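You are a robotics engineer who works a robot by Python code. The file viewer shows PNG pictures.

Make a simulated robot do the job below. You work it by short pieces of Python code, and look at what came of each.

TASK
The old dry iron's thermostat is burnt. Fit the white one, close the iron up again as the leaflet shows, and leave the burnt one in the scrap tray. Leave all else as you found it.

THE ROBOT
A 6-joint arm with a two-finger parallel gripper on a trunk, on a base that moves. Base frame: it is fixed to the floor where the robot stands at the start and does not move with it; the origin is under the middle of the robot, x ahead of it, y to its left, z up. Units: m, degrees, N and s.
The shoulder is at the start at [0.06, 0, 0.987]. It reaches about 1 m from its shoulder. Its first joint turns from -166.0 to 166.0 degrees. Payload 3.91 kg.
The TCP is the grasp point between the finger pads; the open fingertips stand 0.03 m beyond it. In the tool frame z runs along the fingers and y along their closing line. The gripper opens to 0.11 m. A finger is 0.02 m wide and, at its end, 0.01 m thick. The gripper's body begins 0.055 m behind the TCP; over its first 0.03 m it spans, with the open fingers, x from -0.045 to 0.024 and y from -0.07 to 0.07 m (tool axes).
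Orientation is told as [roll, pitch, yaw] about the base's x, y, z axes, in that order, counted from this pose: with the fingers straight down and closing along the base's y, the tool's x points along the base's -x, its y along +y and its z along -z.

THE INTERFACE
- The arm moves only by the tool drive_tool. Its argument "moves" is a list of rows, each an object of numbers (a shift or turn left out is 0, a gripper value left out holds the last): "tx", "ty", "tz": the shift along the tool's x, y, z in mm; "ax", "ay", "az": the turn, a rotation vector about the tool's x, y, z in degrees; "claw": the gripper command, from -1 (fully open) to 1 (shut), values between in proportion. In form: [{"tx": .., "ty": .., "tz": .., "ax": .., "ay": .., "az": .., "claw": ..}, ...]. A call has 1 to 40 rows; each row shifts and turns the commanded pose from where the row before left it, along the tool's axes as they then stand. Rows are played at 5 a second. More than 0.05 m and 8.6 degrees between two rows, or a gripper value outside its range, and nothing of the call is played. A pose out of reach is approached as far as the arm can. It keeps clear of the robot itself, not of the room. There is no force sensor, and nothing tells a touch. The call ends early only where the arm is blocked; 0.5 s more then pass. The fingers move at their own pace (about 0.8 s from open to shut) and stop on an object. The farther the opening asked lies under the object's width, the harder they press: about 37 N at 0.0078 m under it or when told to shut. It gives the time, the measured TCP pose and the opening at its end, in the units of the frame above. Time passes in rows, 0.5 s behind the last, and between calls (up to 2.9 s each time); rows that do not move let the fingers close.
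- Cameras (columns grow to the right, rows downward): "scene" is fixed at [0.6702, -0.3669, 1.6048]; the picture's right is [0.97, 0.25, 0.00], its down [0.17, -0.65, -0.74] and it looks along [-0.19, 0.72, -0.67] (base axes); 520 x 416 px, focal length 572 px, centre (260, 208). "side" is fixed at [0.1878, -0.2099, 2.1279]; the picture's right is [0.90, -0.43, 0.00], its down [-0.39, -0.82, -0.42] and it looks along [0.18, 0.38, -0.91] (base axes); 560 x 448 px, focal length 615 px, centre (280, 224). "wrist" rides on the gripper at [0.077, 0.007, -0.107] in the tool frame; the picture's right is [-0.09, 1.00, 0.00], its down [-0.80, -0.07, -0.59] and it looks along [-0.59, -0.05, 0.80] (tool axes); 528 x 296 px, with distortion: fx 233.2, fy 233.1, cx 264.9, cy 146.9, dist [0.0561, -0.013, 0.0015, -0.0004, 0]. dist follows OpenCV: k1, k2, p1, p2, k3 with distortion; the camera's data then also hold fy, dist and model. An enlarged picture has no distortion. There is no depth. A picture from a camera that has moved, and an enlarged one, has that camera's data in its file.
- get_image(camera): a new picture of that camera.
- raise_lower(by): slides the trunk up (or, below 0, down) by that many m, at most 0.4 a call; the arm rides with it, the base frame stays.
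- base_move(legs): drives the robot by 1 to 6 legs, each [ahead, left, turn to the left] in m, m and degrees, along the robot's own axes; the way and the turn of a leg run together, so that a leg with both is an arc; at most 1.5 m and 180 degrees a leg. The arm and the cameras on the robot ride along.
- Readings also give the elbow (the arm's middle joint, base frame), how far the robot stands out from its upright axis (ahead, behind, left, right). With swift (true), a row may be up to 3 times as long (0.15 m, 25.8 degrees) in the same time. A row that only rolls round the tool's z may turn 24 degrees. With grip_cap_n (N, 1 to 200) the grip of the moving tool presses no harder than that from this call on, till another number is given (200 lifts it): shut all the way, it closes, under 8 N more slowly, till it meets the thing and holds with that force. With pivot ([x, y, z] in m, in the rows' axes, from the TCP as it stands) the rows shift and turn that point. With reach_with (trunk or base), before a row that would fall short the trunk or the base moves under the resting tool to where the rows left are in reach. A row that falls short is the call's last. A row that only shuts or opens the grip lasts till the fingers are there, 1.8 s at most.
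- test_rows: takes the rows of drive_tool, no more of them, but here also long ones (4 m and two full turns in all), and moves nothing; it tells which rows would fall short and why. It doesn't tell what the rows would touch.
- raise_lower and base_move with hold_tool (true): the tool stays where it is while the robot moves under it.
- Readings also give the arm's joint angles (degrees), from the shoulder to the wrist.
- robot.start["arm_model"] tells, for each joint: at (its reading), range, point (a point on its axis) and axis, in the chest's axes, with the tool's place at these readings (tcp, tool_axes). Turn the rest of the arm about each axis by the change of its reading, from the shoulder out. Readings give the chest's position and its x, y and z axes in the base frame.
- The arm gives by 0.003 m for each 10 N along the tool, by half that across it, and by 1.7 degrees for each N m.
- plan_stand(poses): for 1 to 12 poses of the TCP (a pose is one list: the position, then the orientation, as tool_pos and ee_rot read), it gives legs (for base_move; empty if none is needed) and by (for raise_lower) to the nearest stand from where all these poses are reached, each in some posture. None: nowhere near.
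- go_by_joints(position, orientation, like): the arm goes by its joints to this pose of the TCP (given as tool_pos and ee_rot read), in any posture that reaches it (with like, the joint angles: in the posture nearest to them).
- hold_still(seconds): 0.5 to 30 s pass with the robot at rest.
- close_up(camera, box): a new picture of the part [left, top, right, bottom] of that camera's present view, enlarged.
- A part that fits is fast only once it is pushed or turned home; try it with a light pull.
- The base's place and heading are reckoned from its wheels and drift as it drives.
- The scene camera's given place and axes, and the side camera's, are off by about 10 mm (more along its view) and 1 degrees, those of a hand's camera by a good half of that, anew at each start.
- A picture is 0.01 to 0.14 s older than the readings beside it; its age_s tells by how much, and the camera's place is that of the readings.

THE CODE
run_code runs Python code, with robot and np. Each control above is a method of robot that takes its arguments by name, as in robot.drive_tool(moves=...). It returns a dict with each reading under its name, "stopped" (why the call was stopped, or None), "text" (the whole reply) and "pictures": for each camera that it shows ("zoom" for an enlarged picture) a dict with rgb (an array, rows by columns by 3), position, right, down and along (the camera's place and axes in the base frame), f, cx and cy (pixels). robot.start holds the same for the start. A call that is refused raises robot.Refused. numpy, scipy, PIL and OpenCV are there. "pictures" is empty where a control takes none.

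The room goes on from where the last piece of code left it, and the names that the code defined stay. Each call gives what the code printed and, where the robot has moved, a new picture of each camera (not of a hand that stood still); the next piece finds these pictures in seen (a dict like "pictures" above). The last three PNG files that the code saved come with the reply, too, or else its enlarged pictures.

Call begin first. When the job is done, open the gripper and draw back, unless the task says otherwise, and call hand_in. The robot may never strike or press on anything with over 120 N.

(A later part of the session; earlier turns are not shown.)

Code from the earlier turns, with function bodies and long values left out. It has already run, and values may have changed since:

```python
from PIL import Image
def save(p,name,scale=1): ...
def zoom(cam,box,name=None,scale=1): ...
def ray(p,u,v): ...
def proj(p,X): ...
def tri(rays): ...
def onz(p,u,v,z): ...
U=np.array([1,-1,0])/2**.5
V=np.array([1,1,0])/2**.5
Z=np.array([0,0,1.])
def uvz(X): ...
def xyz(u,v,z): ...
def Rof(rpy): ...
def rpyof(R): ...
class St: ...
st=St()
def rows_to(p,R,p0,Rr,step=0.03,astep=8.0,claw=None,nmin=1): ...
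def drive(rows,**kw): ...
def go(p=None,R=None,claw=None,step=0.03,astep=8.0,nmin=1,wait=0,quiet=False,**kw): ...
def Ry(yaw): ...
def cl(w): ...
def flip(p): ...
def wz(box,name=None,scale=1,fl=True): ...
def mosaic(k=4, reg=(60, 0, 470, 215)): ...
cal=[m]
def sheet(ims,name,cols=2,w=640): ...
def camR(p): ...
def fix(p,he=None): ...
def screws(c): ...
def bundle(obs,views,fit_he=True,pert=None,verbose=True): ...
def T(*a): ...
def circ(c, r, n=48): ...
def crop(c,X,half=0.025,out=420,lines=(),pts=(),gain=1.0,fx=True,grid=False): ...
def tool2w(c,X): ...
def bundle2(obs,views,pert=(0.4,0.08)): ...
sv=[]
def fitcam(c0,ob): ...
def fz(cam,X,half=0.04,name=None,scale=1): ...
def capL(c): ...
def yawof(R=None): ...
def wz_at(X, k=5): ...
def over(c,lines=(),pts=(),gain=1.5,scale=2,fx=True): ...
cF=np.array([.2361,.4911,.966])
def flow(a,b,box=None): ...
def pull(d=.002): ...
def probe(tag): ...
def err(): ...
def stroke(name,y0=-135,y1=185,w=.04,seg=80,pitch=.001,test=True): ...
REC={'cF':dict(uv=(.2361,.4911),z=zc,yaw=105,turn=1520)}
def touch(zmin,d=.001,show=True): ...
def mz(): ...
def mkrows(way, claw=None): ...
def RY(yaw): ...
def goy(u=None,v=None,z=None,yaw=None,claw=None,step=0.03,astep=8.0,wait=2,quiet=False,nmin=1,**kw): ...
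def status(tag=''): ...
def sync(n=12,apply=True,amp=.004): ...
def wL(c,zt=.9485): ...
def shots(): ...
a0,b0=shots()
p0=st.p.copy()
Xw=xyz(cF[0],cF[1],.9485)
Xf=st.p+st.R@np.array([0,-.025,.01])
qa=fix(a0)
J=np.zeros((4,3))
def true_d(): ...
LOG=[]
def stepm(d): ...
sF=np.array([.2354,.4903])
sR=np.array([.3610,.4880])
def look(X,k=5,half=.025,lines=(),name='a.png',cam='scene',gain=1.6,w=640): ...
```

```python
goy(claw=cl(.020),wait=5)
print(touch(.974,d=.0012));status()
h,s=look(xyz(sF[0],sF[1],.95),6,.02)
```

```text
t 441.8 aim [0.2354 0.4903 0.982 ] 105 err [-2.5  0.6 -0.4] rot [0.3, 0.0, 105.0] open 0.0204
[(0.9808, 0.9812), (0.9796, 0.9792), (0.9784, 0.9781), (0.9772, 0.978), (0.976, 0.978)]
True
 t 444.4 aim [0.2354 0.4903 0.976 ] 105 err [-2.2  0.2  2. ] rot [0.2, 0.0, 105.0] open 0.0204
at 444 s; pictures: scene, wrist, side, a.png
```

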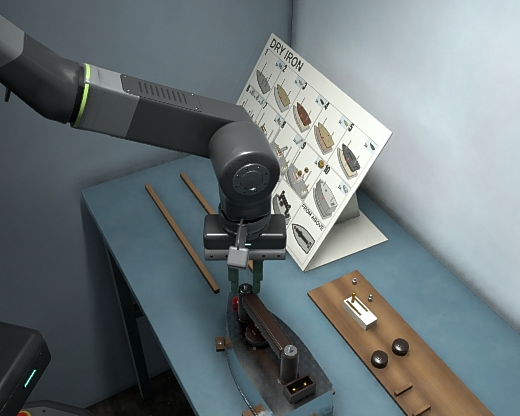

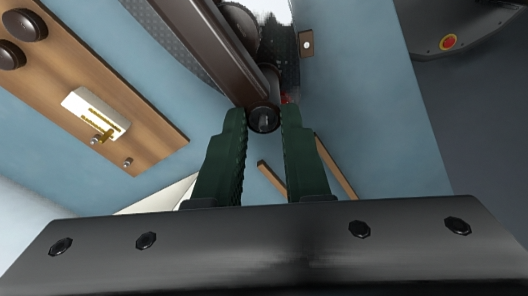

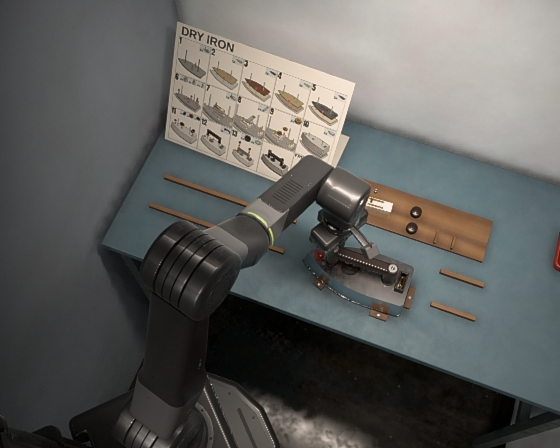

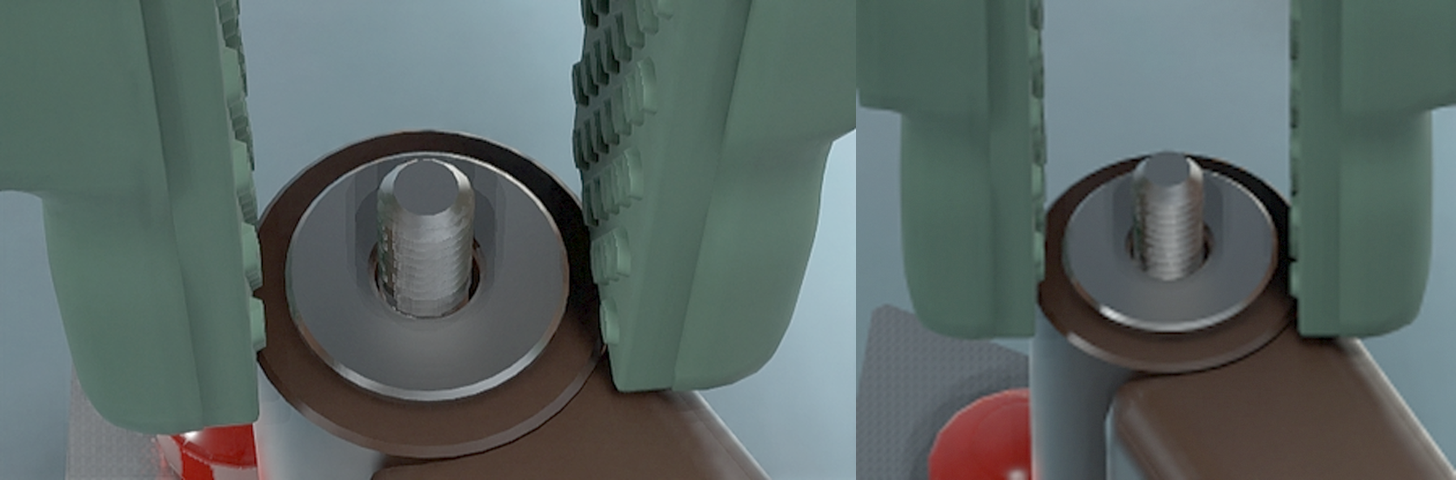

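```python
goy(z=.9772,quiet=True)
goy(claw=1,wait=8,grip_cap_n=10)
goy(z=.983,step=.002)
h,s=look(xyz(sF[0],sF[1],.952),6,.02)
```

```text
t 447.5 aim [0.2354 0.4903 0.9772] 105 err [-0.9  0.4  0.1] rot [0.2, 0.0, 105.0] open 0.0165
 t 448.6 aim [0.2354 0.4903 0.983 ] 105 err [-0.8  0.2  0.9] rot [0.3, 0.0, 105.1] open 0.0165
at 449 s; pictures: scene, wrist, side, a.png
```

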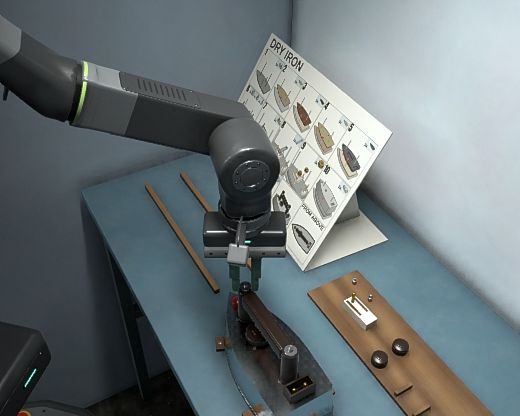

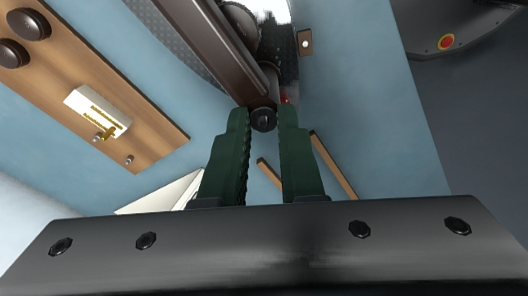

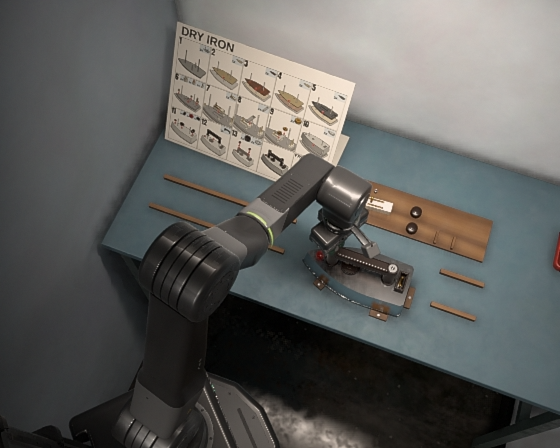

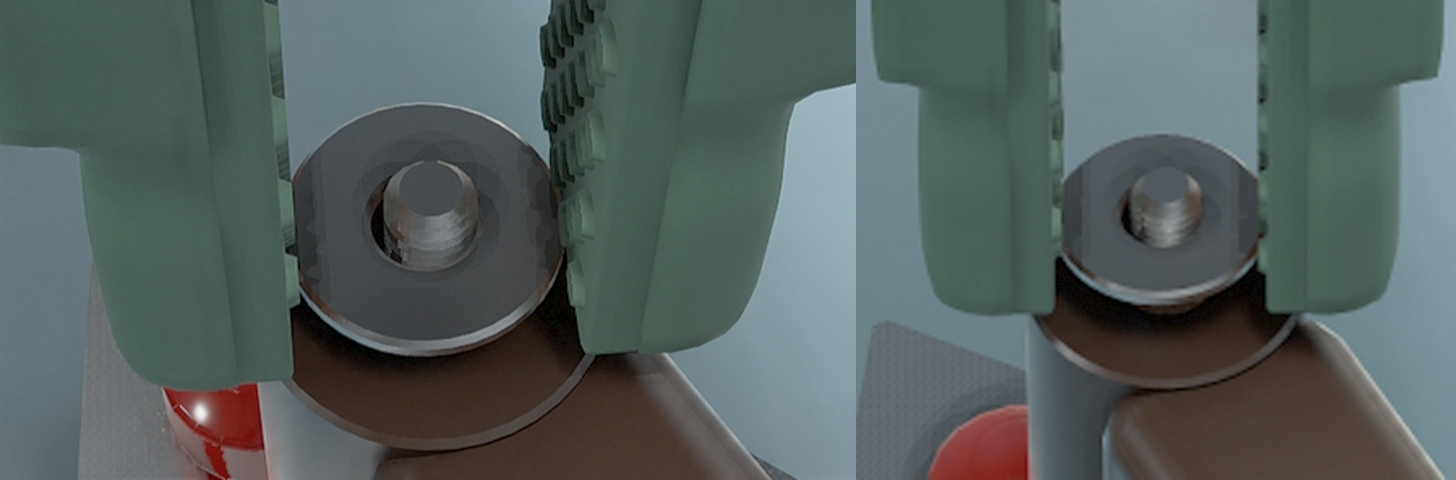

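```python
goy(z=.993,step=.002,quiet=True)
goy(z=1.01,step=.006,quiet=True)
goy(.10,.503,1.01,45,step=.02,quiet=True)
goy(z=.93,step=.02)
r1=mosaic(k=3,reg=(130,0,400,205))
goy(z=.99,step=.02,quiet=True)
goy(.10,.53,.99,-45,step=.02,quiet=True)
goy(z=.93,step=.02)
r2=mosaic(k=3,reg=(130,0,400,205))
save(r1,'a.png');save(r2,'b.png')
```

```text
t 455.4 aim [0.1    0.5031 0.93  ] 45 err [0.8 0.8 0.2] rot [0.1, 0.1, 45.4] open 0.0165
 t 460.8 aim [0.1  0.53 0.93] -45 err [ 0.1 -0.   1.4] rot [0.0, 0.2, -44.9] open 0.0165
at 461 s; pictures: scene, wrist, side, a.png, b.png
```

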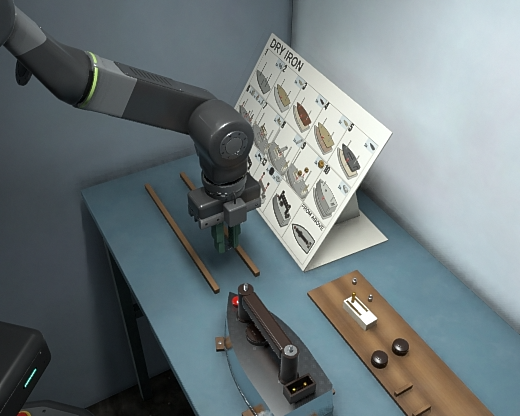

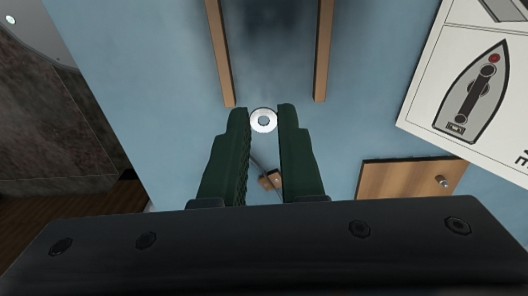

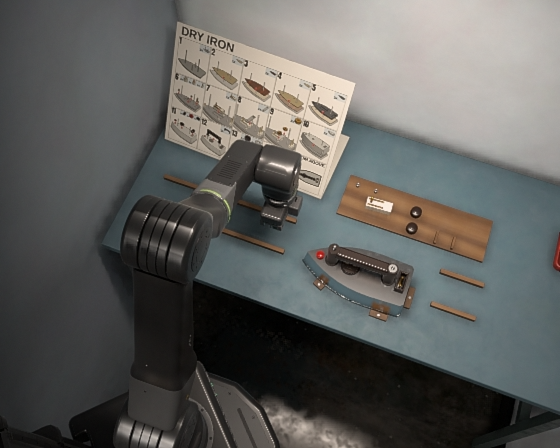

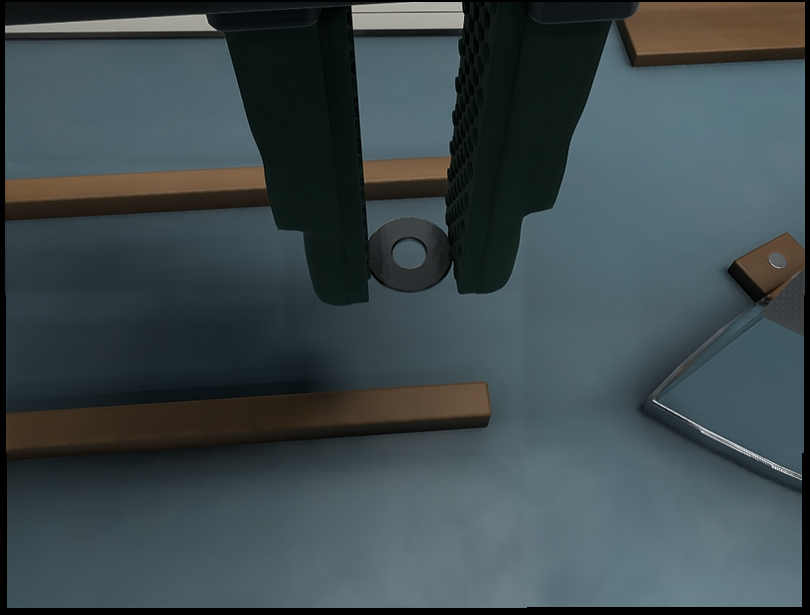

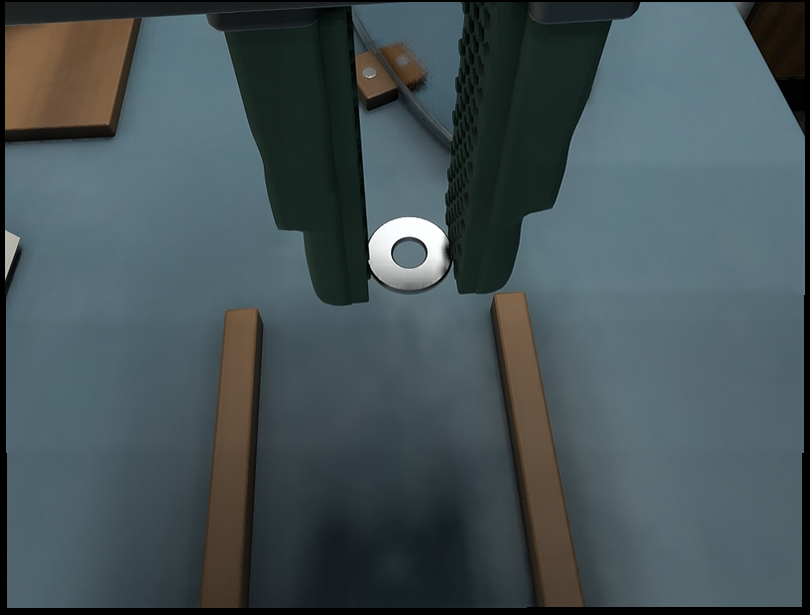

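```python
print(T((r1,487,383),(r2,494,294)),T((r1,490,414),(r2,525,293)))
for z in (.832,.834,.836):
  print(z,[uvz(onz(fix(r2),x,y,z)) for x,y in [(225,310),(258,309),(201,606),(248,606),(539,606),(583,606)]])
  print([uvz(onz(fix(r1),x,y,z)) for x,y in [(7,413),(7,445),(7,180),(7,203)]])
```

```text
(array([0.1233, 0.5003, 0.8314]), array([1., 1.])) (array([0.1223, 0.4911, 0.8326]), array([0.83, 0.83]))
0.832 [array([0.126, 0.583, 0.832]), array([0.1254, 0.573 , 0.832 ]), array([0.0492, 0.5839, 0.832 ]), array([0.0482, 0.5728, 0.832 ]), array([0.0418, 0.5042, 0.832 ]), array([0.0409, 0.4938, 0.832 ])]
[array([-0.0109,  0.5032,  0.832 ]), array([-0.0088,  0.4944,  0.832 ]), array([-0.0308,  0.5854,  0.832 ]), array([-0.0284,  0.5755,  0.832 ])]
0.834 [array([0.125 , 0.5825, 0.834 ]), array([0.1244, 0.5727, 0.834 ]), array([0.049 , 0.5834, 0.834 ]), array([0.048 , 0.5725, 0.834 ]), array([0.0417, 0.5045, 0.834 ]), array([0.0407, 0.4943, 0.834 ])]
[array([-0.0098,  0.5025,  0.834 ]), array([-0.0077,  0.4938,  0.834 ]), array([-0.0296,  0.5838,  0.834 ]), array([-0.0272,  0.574 ,  0.834 ])]
0.836 [array([0.124, 0.582, 0.836]), array([0.1234, 0.5723, 0.836 ]), array([0.0487, 0.5829, 0.836 ]), array([0.0477, 0.5721, 0.836 ]), array([0.0415, 0.5049, 0.836 ]), array([0.0406, 0.4947, 0.836 ])]
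[array([-0.0088,  0.5017,  0.836 ]), array([-0.0067,  0.4931,  0.836 ]), array([-0.0283,  0.5822,  0.836 ]), array([-0.0259,  0.5725,  0.836 ])]
at 461 s; pictures: none, as the robot has not moved
```

```python
goy(.105,.4967,.90,step=.015,quiet=True)
goy(z=.867,step=.006)
h,s=look(st.p-[0,0,.032],5,.025)
```

```text
t 463.8 aim [0.105  0.4967 0.867 ] -45 err [-0.8  0.2  0.5] rot [0.0, 0.2, -44.9] open 0.0165
at 464 s; pictures: scene, wrist, side, a.png
```

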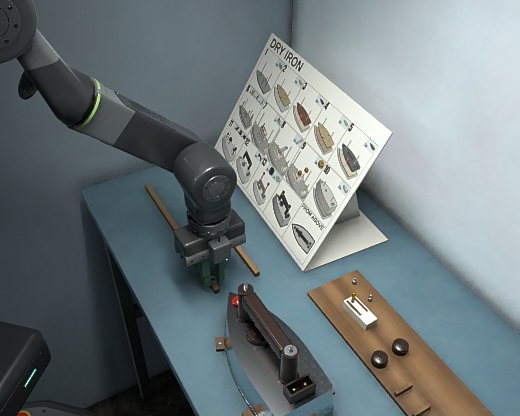

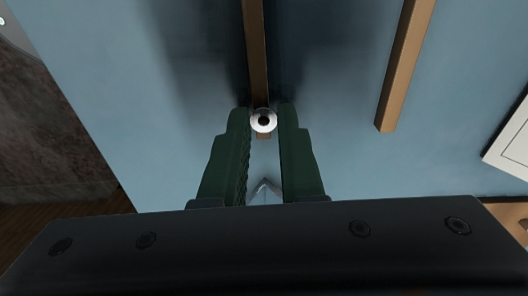

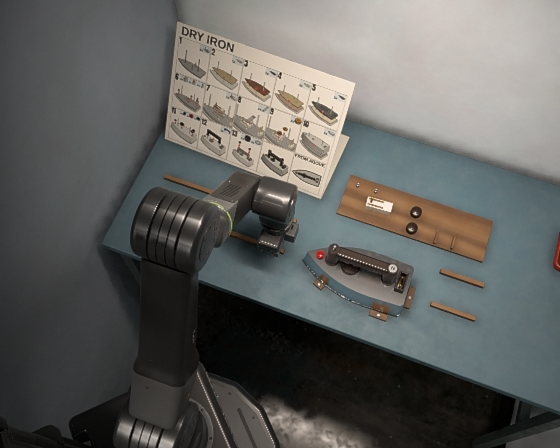

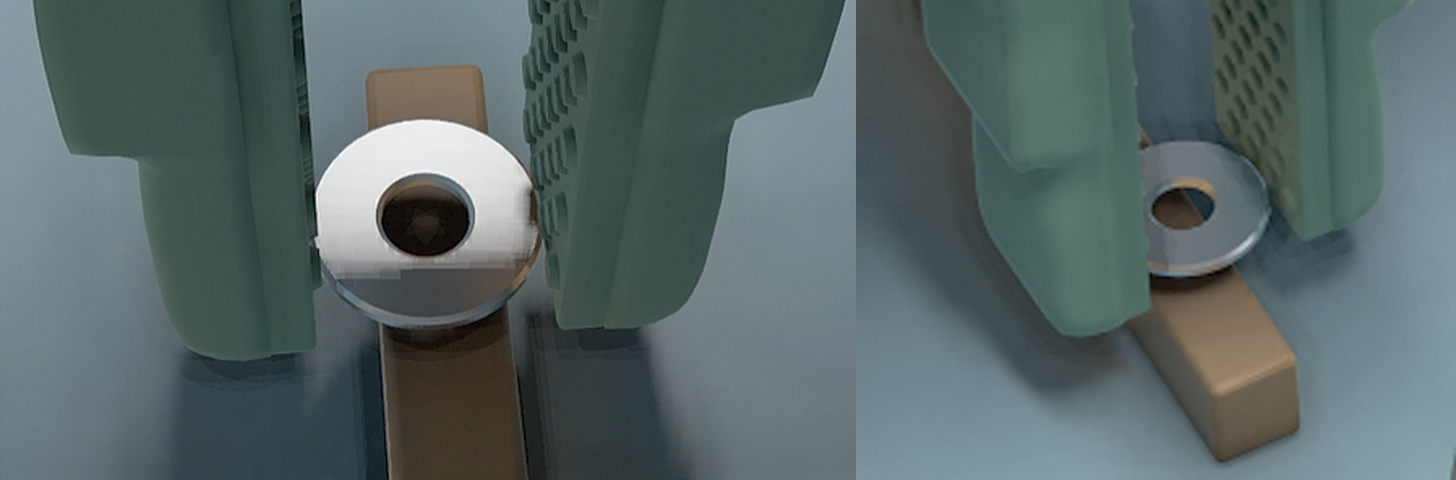

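```python
goy(v=.4959,z=.8655,quiet=True)
print(touch(.8595,d=.0012));status()
h,s=look(st.p-[0,0,.030],5,.025)
```

```text
[(0.8643, 0.8643), (0.8631, 0.8632), (0.8619, 0.862), (0.8607, 0.8615), (0.8595, 0.8618)]
False
 t 467.1 aim [0.105  0.4959 0.8595] -45 err [0.1 0.6 2.3] rot [0.0, 0.2, -44.8] open 0.0165
at 467 s; pictures: scene, wrist, side, a.png
```

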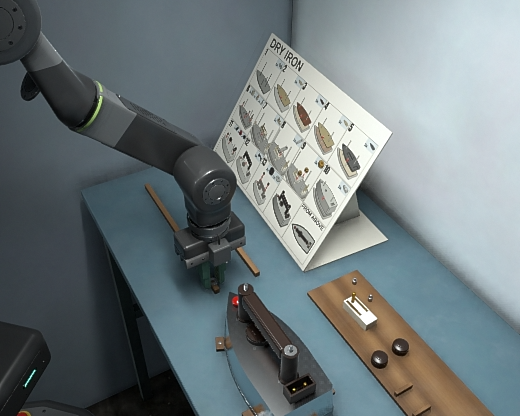

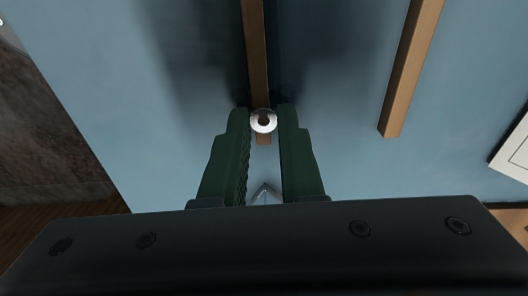

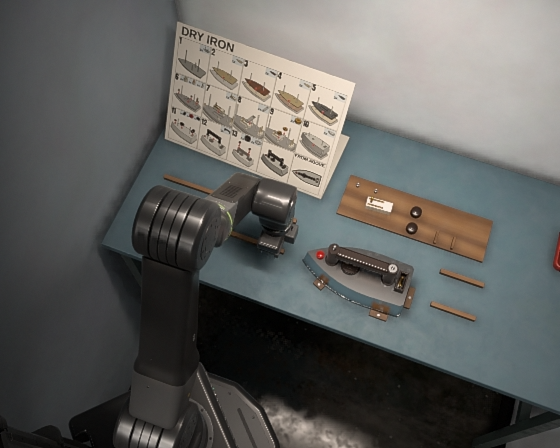

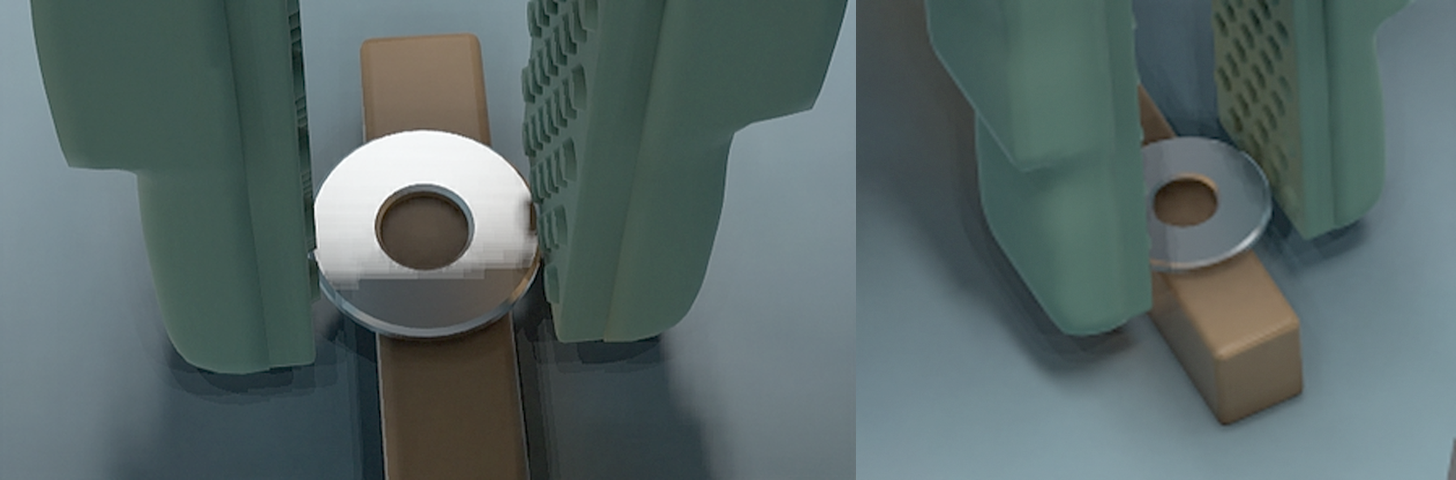

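```python
goy(z=.8615,quiet=True)
goy(claw=cl(.028),wait=5,quiet=True)
REC['wF']=dict(rest=(.105,.4959,.862,-45))
goy(z=.885,step=.006,quiet=True)
s=fz('scene',xyz(.105,.496,.834),.025,'b.png')
goy(z=1.01,quiet=True)
goy(sR[0],sR[1],1.01,105,claw=cl(.020),quiet=True)
goy(z=.982,step=.005,wait=2)
h,s=look(xyz(sR[0],sR[1],.95),6,.02,wL(sR)[:2],w=500)
```

```text
t 479.3 aim [0.361 0.488 0.982] 105 err [-0.2 -0.6 -0. ] rot [-0.3, -0.1, 105.0] open 0.0198
at 479 s; pictures: scene, wrist, side, b.png, a.png
```

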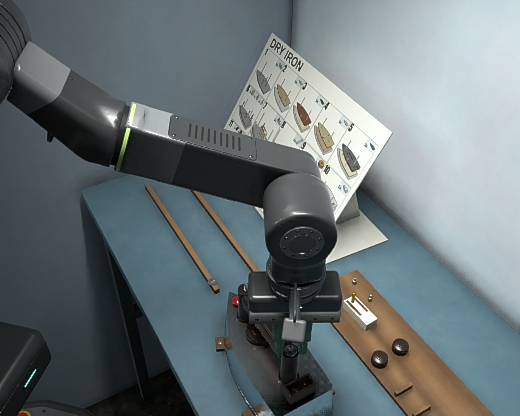

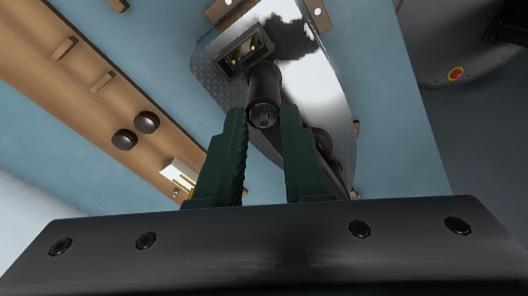

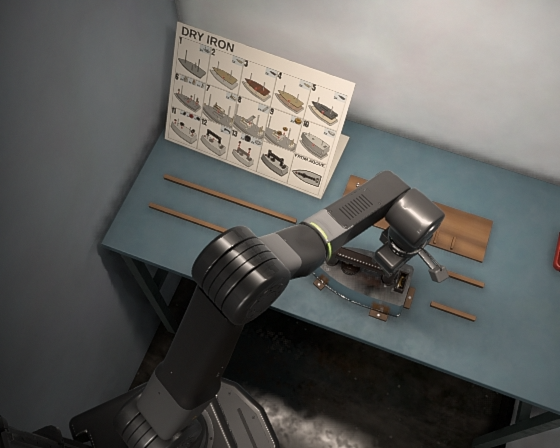

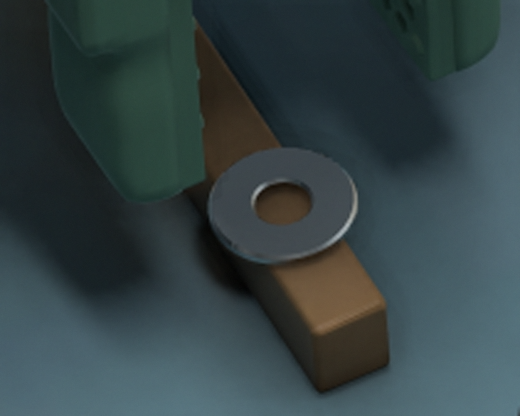

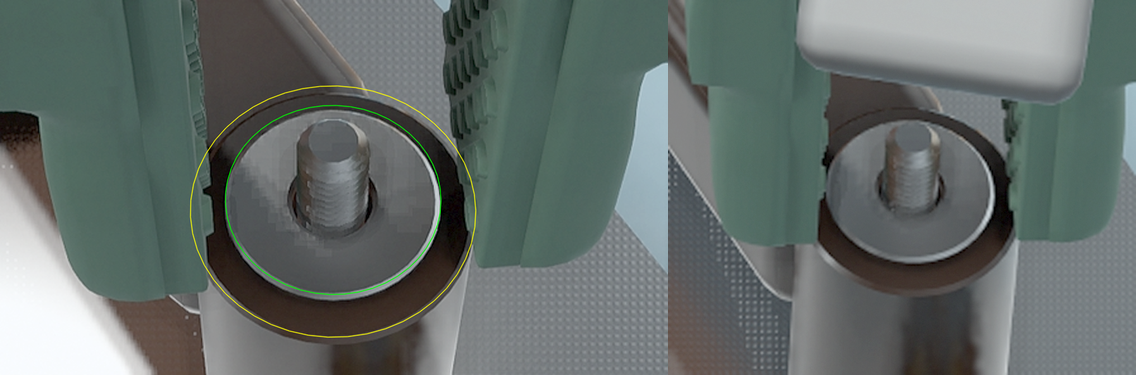

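```python
print(touch(.975,d=.0012));status()
goy(z=.9770,quiet=True)
goy(claw=1,wait=8,grip_cap_n=10)
goy(z=.983,step=.002)
h,s=look(xyz(sR[0],sR[1],.952),6,.02,w=500)
```

```text
[(0.9808, 0.98), (0.9796, 0.9796), (0.9784, 0.9789), (0.9772, 0.9777), (0.976, 0.9777)]
False
 t 482.2 aim [0.361 0.488 0.976] 105 err [-0.3  0.4  1.7] rot [-0.3, -0.1, 105.0] open 0.02
 t 485.5 aim [0.361 0.488 0.977] 105 err [-0.4  0.7  0.7] rot [0.1, 0.0, 105.0] open 0.0163
 t 486.6 aim [0.361 0.488 0.983] 105 err [-1.2  0.4  0.8] rot [0.0, 0.0, 105.0] open 0.0163
at 487 s; pictures: scene, wrist, side, a.png
```

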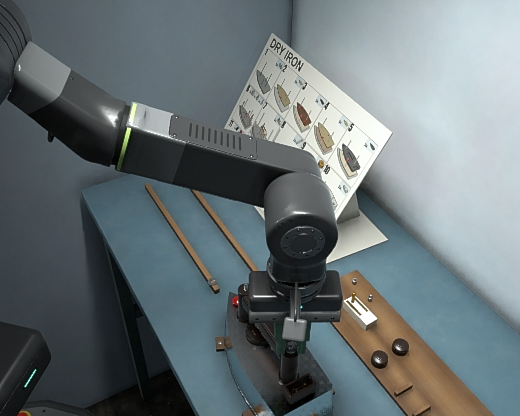

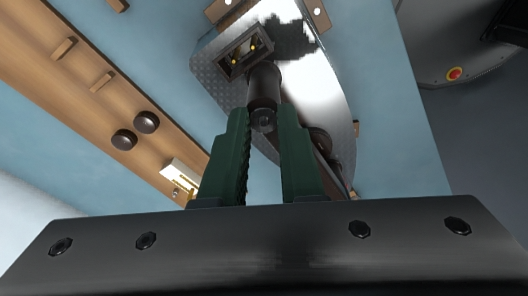

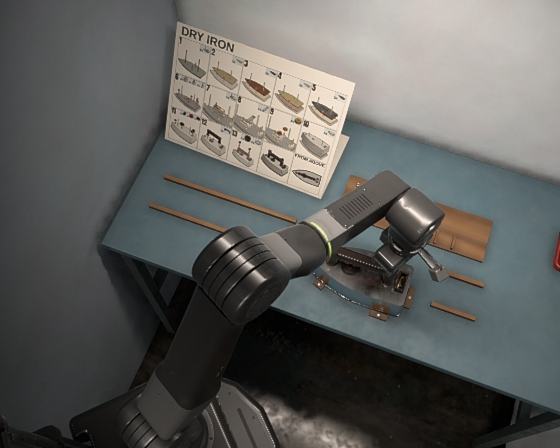

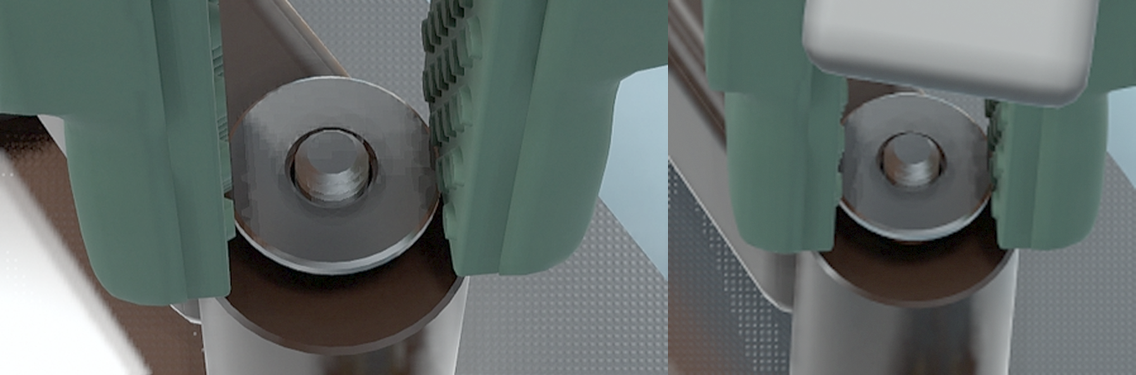

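```python
goy(z=.993,step=.002,quiet=True)
goy(z=1.01,step=.006,quiet=True)
goy(.074,.4958,1.01,-45,step=.02,quiet=True)
goy(z=.89,step=.02,quiet=True);goy(z=.8655,step=.006,quiet=True)
print(touch(.860,d=.0012));status()
h,s=look(st.p-[0,0,.030],5,.025,w=500)
```

```text
[(0.8643, 0.8655), (0.8631, 0.8624), (0.8619, 0.8605), (0.8607, 0.8601)]
False
 t 499.5 aim [0.074  0.4958 0.8607] -45 err [-0.7 -1.7 -0.6] rot [0.0, 0.2, -44.7] open 0.0163
at 500 s; pictures: scene, wrist, side, a.png
```

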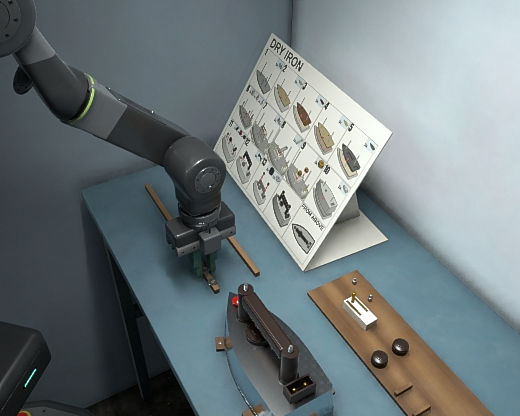

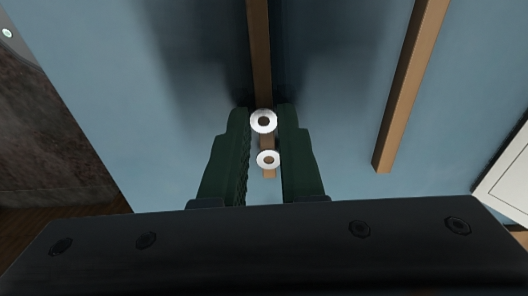

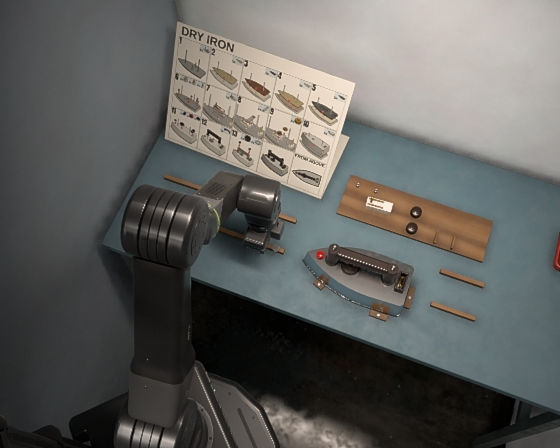

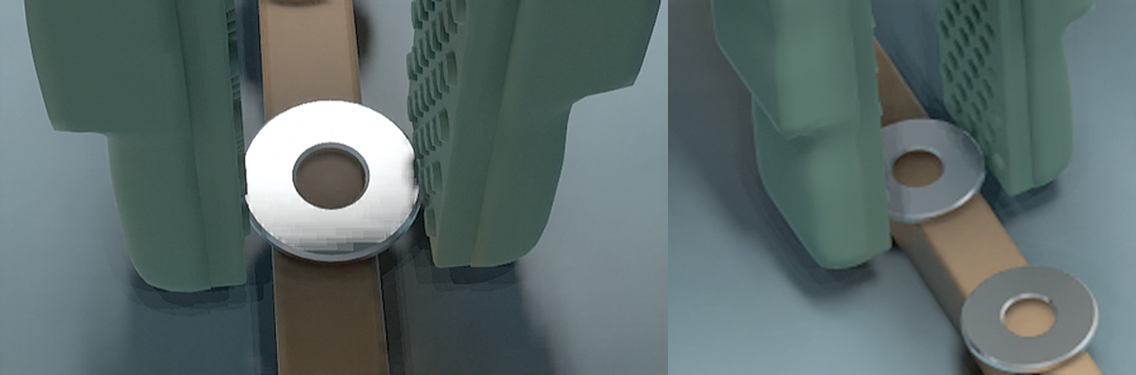

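```python
goy(claw=cl(.028),wait=5,quiet=True)
REC['wR']=dict(rest=(.074,.4958,.861,-45))
goy(z=.885,step=.006,quiet=True)
goy(z=1.02,quiet=True)
hm=(sF+sR)/2; IA=np.degrees(np.arctan2(*(sR-sF)[::-1]));print(hm,IA)
goy(hm[0],hm[1],1.02,-46,claw=cl(.04),quiet=True)
goy(z=.985,step=.01,quiet=True)
goy(z=.957,step=.006)
hh=mosaic(k=3,reg=(176,0,352,197))
s=fz('scene',xyz(hm[0],hm[1],.93),.07)
sheet([over(hh,gain=1.5,scale=1),over(s,fx=False)],'a.png',2,600)
```

```text
[0.2982 0.4891] -1.0490888992521326
 t 509.2 aim [0.2982 0.4891 0.957 ] -46 err [-0.4  1.7 -0.8] rot [0.2, 0.0, -45.7] open 0.04
at 509 s; pictures: scene, wrist, side, a.png
```

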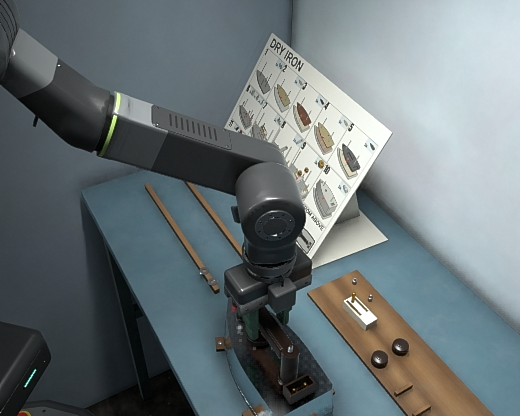

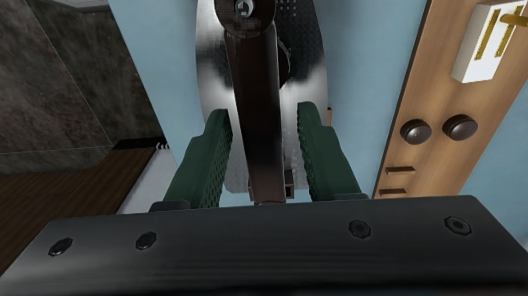

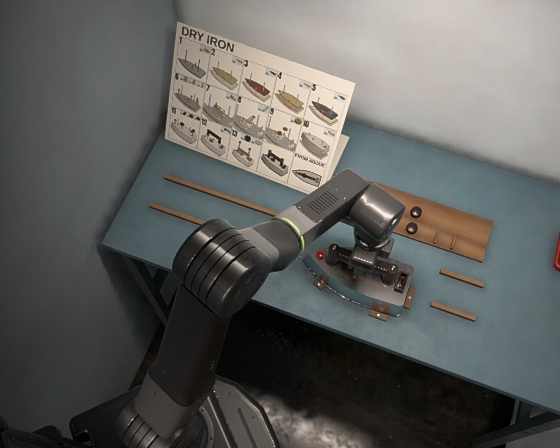

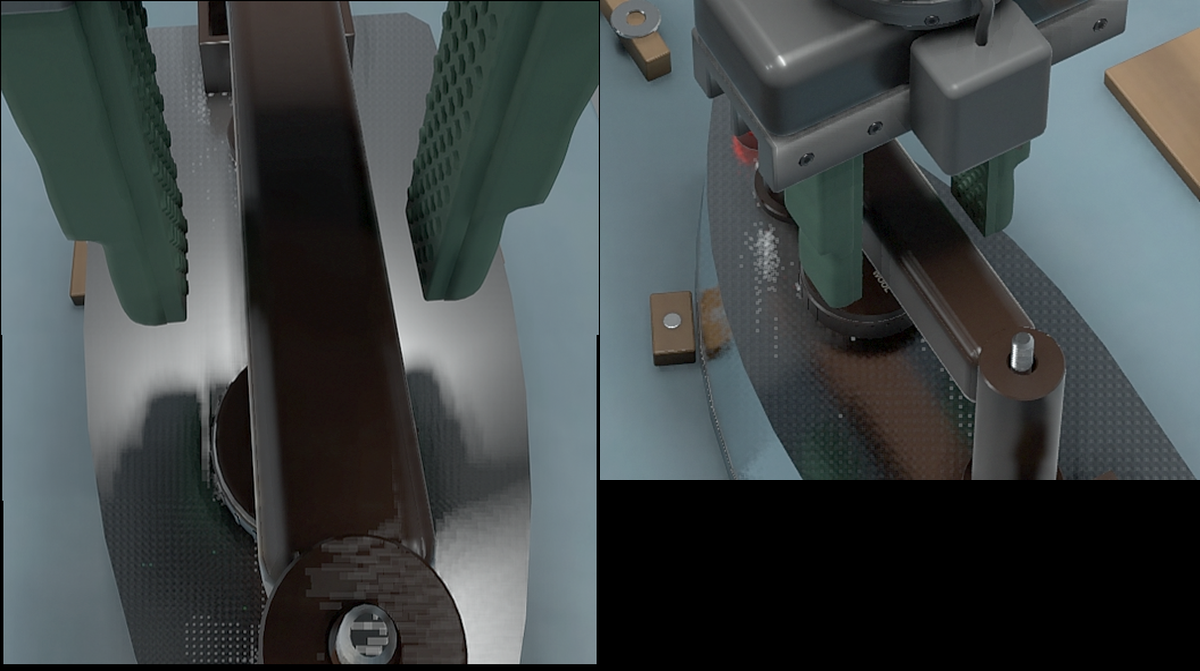

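```python
goy(claw=1,wait=6,grip_cap_n=200)
REC['handle']=dict(uv=tuple(hm),z=.957,yaw=-46)
HREF0=wz([200,0,288,49.3]);HS0=fz('scene',xyz(sR[0],sR[1],.95),.03)
goy(z=.967,step=.002)
goy(z=.987,step=.004)
HREF1=wz([200,0,288,49.3])
s=fz('scene',xyz(hm[0],hm[1],.93),.08)
sheet([over(HREF0),over(HREF1),over(HS0,fx=False),over(s,fx=False)],'a.png',2,560)
```

```text
t 511.2 aim [0.2982 0.4891 0.957 ] -46 err [-0.2  1.6 -0.5] rot [0.1, 0.2, -46.2] open 0.0223
 t 512.9 aim [0.2982 0.4891 0.967 ] -46 err [-1.   1.   0.2] rot [0.1, 0.2, -46.0] open 0.0223
 t 514.6 aim [0.2982 0.4891 0.987 ] -46 err [-0.3 -0.   0.9] rot [0.1, 0.2, -46.0] open 0.0223
at 515 s; pictures: scene, wrist, side, a.png
```

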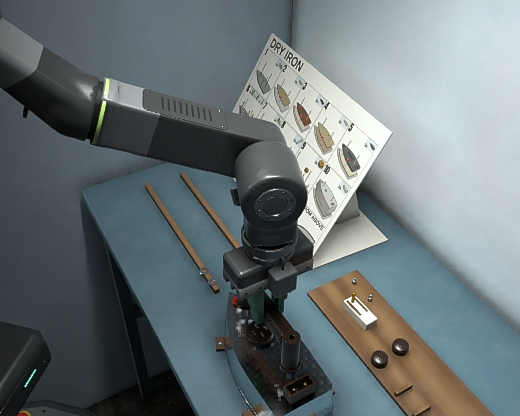

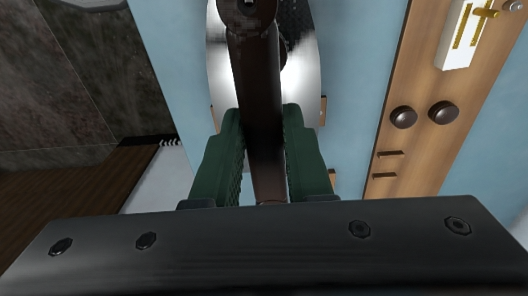

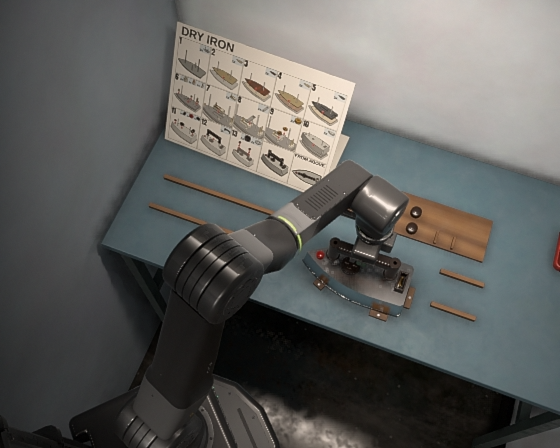

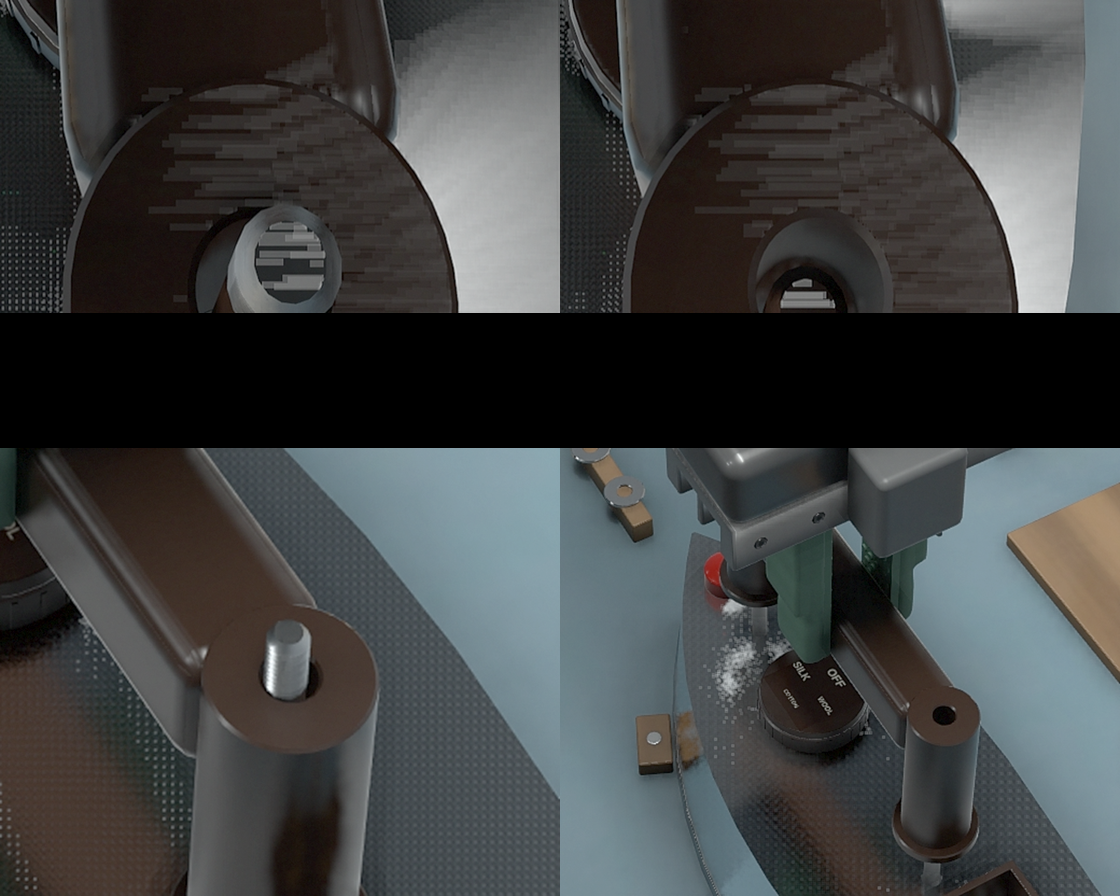

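```python
goy(z=1.025,step=.005)
sa=fz('scene',xyz(hm[0],hm[1],.955),.075)
goy(z=1.045,step=.004)
HS1=fz('scene',xyz(hm[0],hm[1],.96),.075)
sheet([over(sa,fx=False),over(HS1,fx=False)],'a.png',2,640)
```

```text
t 516.7 aim [0.2982 0.4891 1.025 ] -46 err [-1.8  0.8  0. ] rot [0.1, 0.2, -46.0] open 0.0223
 t 518.4 aim [0.2982 0.4891 1.045 ] -46 err [-0.   0.3  0.1] rot [0.1, 0.2, -46.0] open 0.0223
at 518 s; pictures: scene, wrist, side, a.png
```

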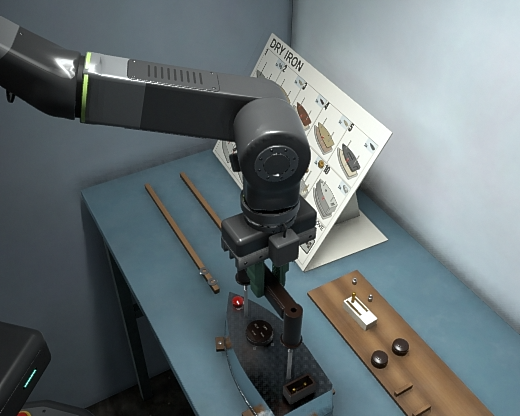

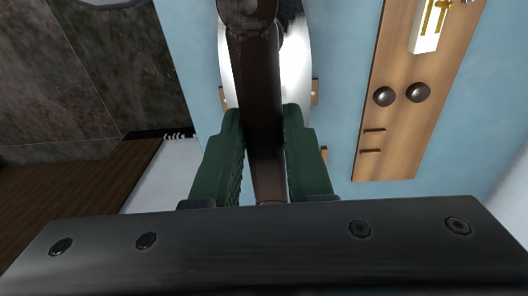

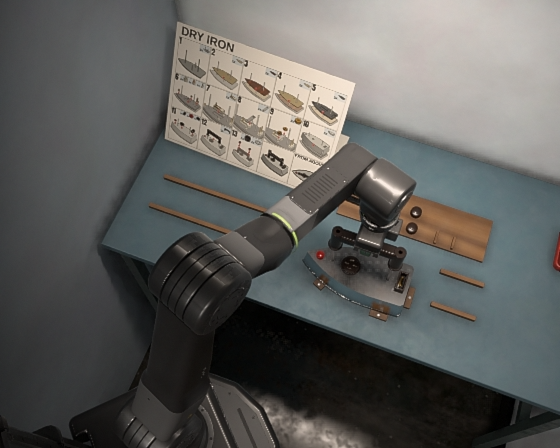

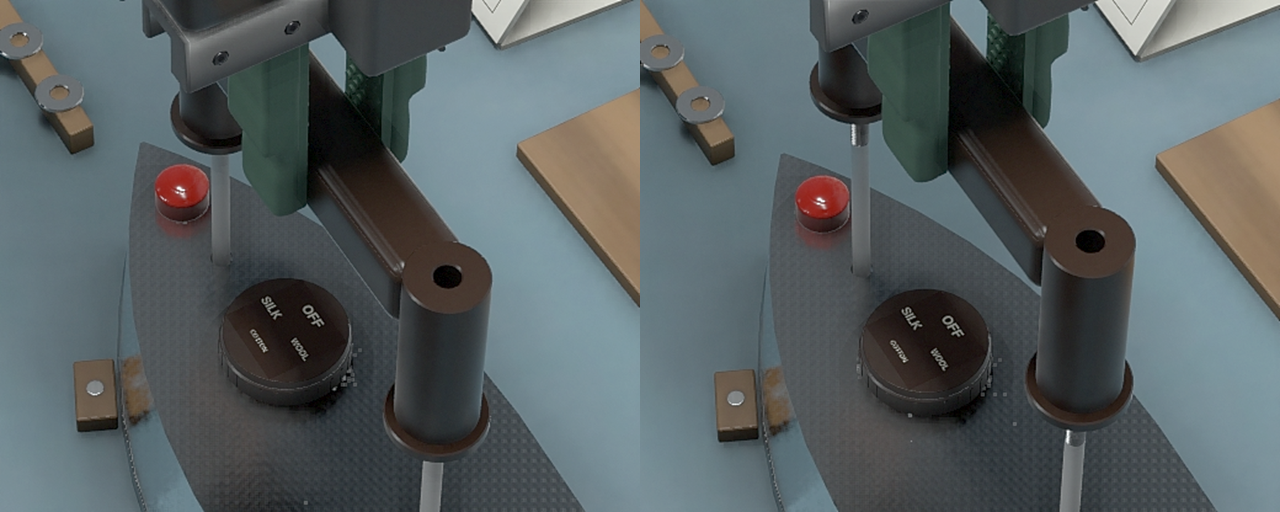

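```python
goy(z=1.065,step=.005)
sa=fz('scene',xyz(hm[0],hm[1],.965),.075,'a.png')
HREF2=wz([200,0,288,49.3]);print(flow(HREF0,HREF2,(60,60,440,190)))
```

```text
t 519.9 aim [0.2982 0.4891 1.065 ] -46 err [-0.2 -1.1 -0.8] rot [0.2, 0.2, -46.0] open 0.0223
(0.05, 0.05, 0.81)
at 520 s; pictures: scene, wrist, side, a.png
```

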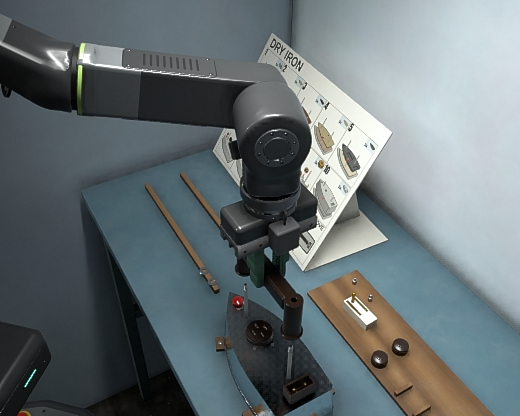

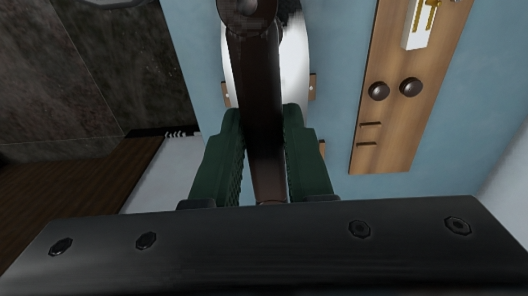

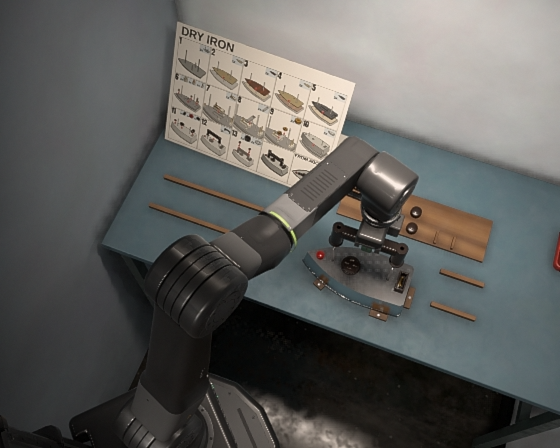

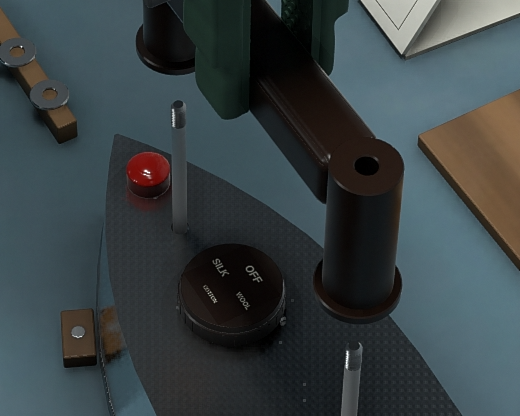

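```python
print([uvz(onz(fix(sv[0]),x,y,.832)) for x,y in [(502,478),(755,460),(504,503),(759,484)]])
print([uvz(onz(fix(cal[1]),x,y,.832)) for x,y in [(1335,440),(1600,425)]])
goy(.535,.527,1.065,step=.015,quiet=True)
goy(z=.93,step=.015,quiet=True)
goy(z=.905,step=.006)
fz('side',xyz(.52,.52,.85),.1,'a.png')
```

```text
[array([0.472 , 0.5748, 0.832 ]), array([0.5707, 0.5723, 0.832 ]), array([0.4719, 0.5659, 0.832 ]), array([0.5694, 0.5636, 0.832 ])]
[array([0.469 , 0.4943, 0.832 ]), array([0.5616, 0.4915, 0.832 ])]
 t 527.5 aim [0.5349 0.527  0.905 ] -46 err [-1.1 -0.6 -1. ] rot [0.2, 0.2, -46.0] open 0.0223
at 528 s; pictures: scene, wrist, side, a.png
```

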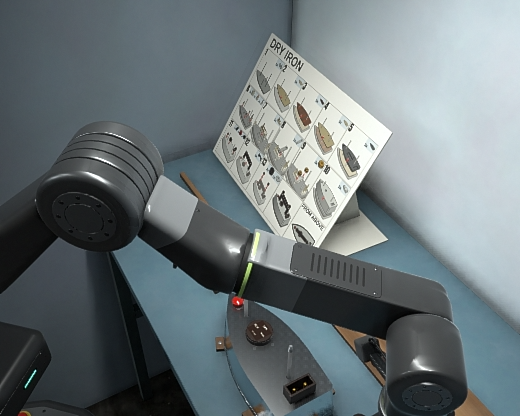

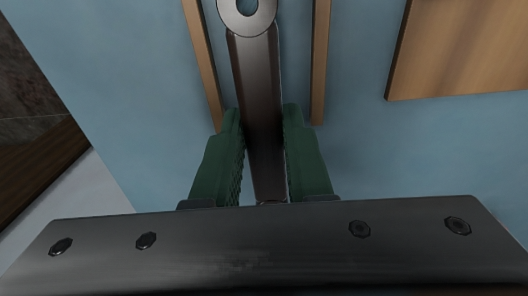

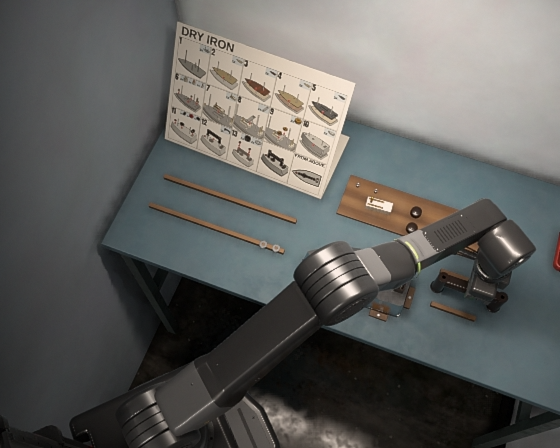

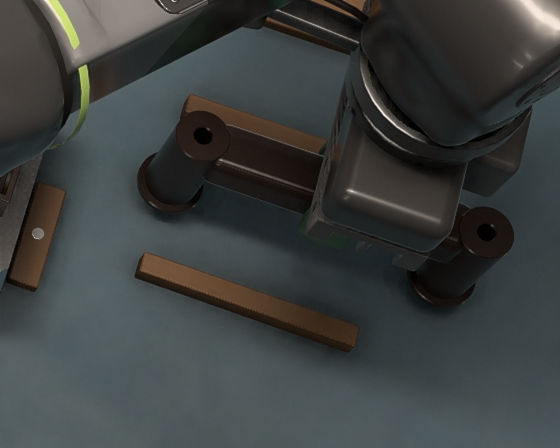

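```python
print(touch(.885,d=.0015));status()
```

```text
[(0.9035, 0.9023), (0.902, 0.9024), (0.9005, 0.8999), (0.899, 0.8999), (0.8975, 0.8968), (0.896, 0.8943), (0.8945, 0.8943), (0.893, 0.8925), (0.8915, 0.8924), (0.89, 0.8924)]
True
 t 533.1 aim [0.5349 0.527  0.89  ] -46 err [-0.5 -0.6  2.4] rot [0.2, 0.2, -46.0] open 0.0223
at 533 s; pictures: scene, wrist, side
```

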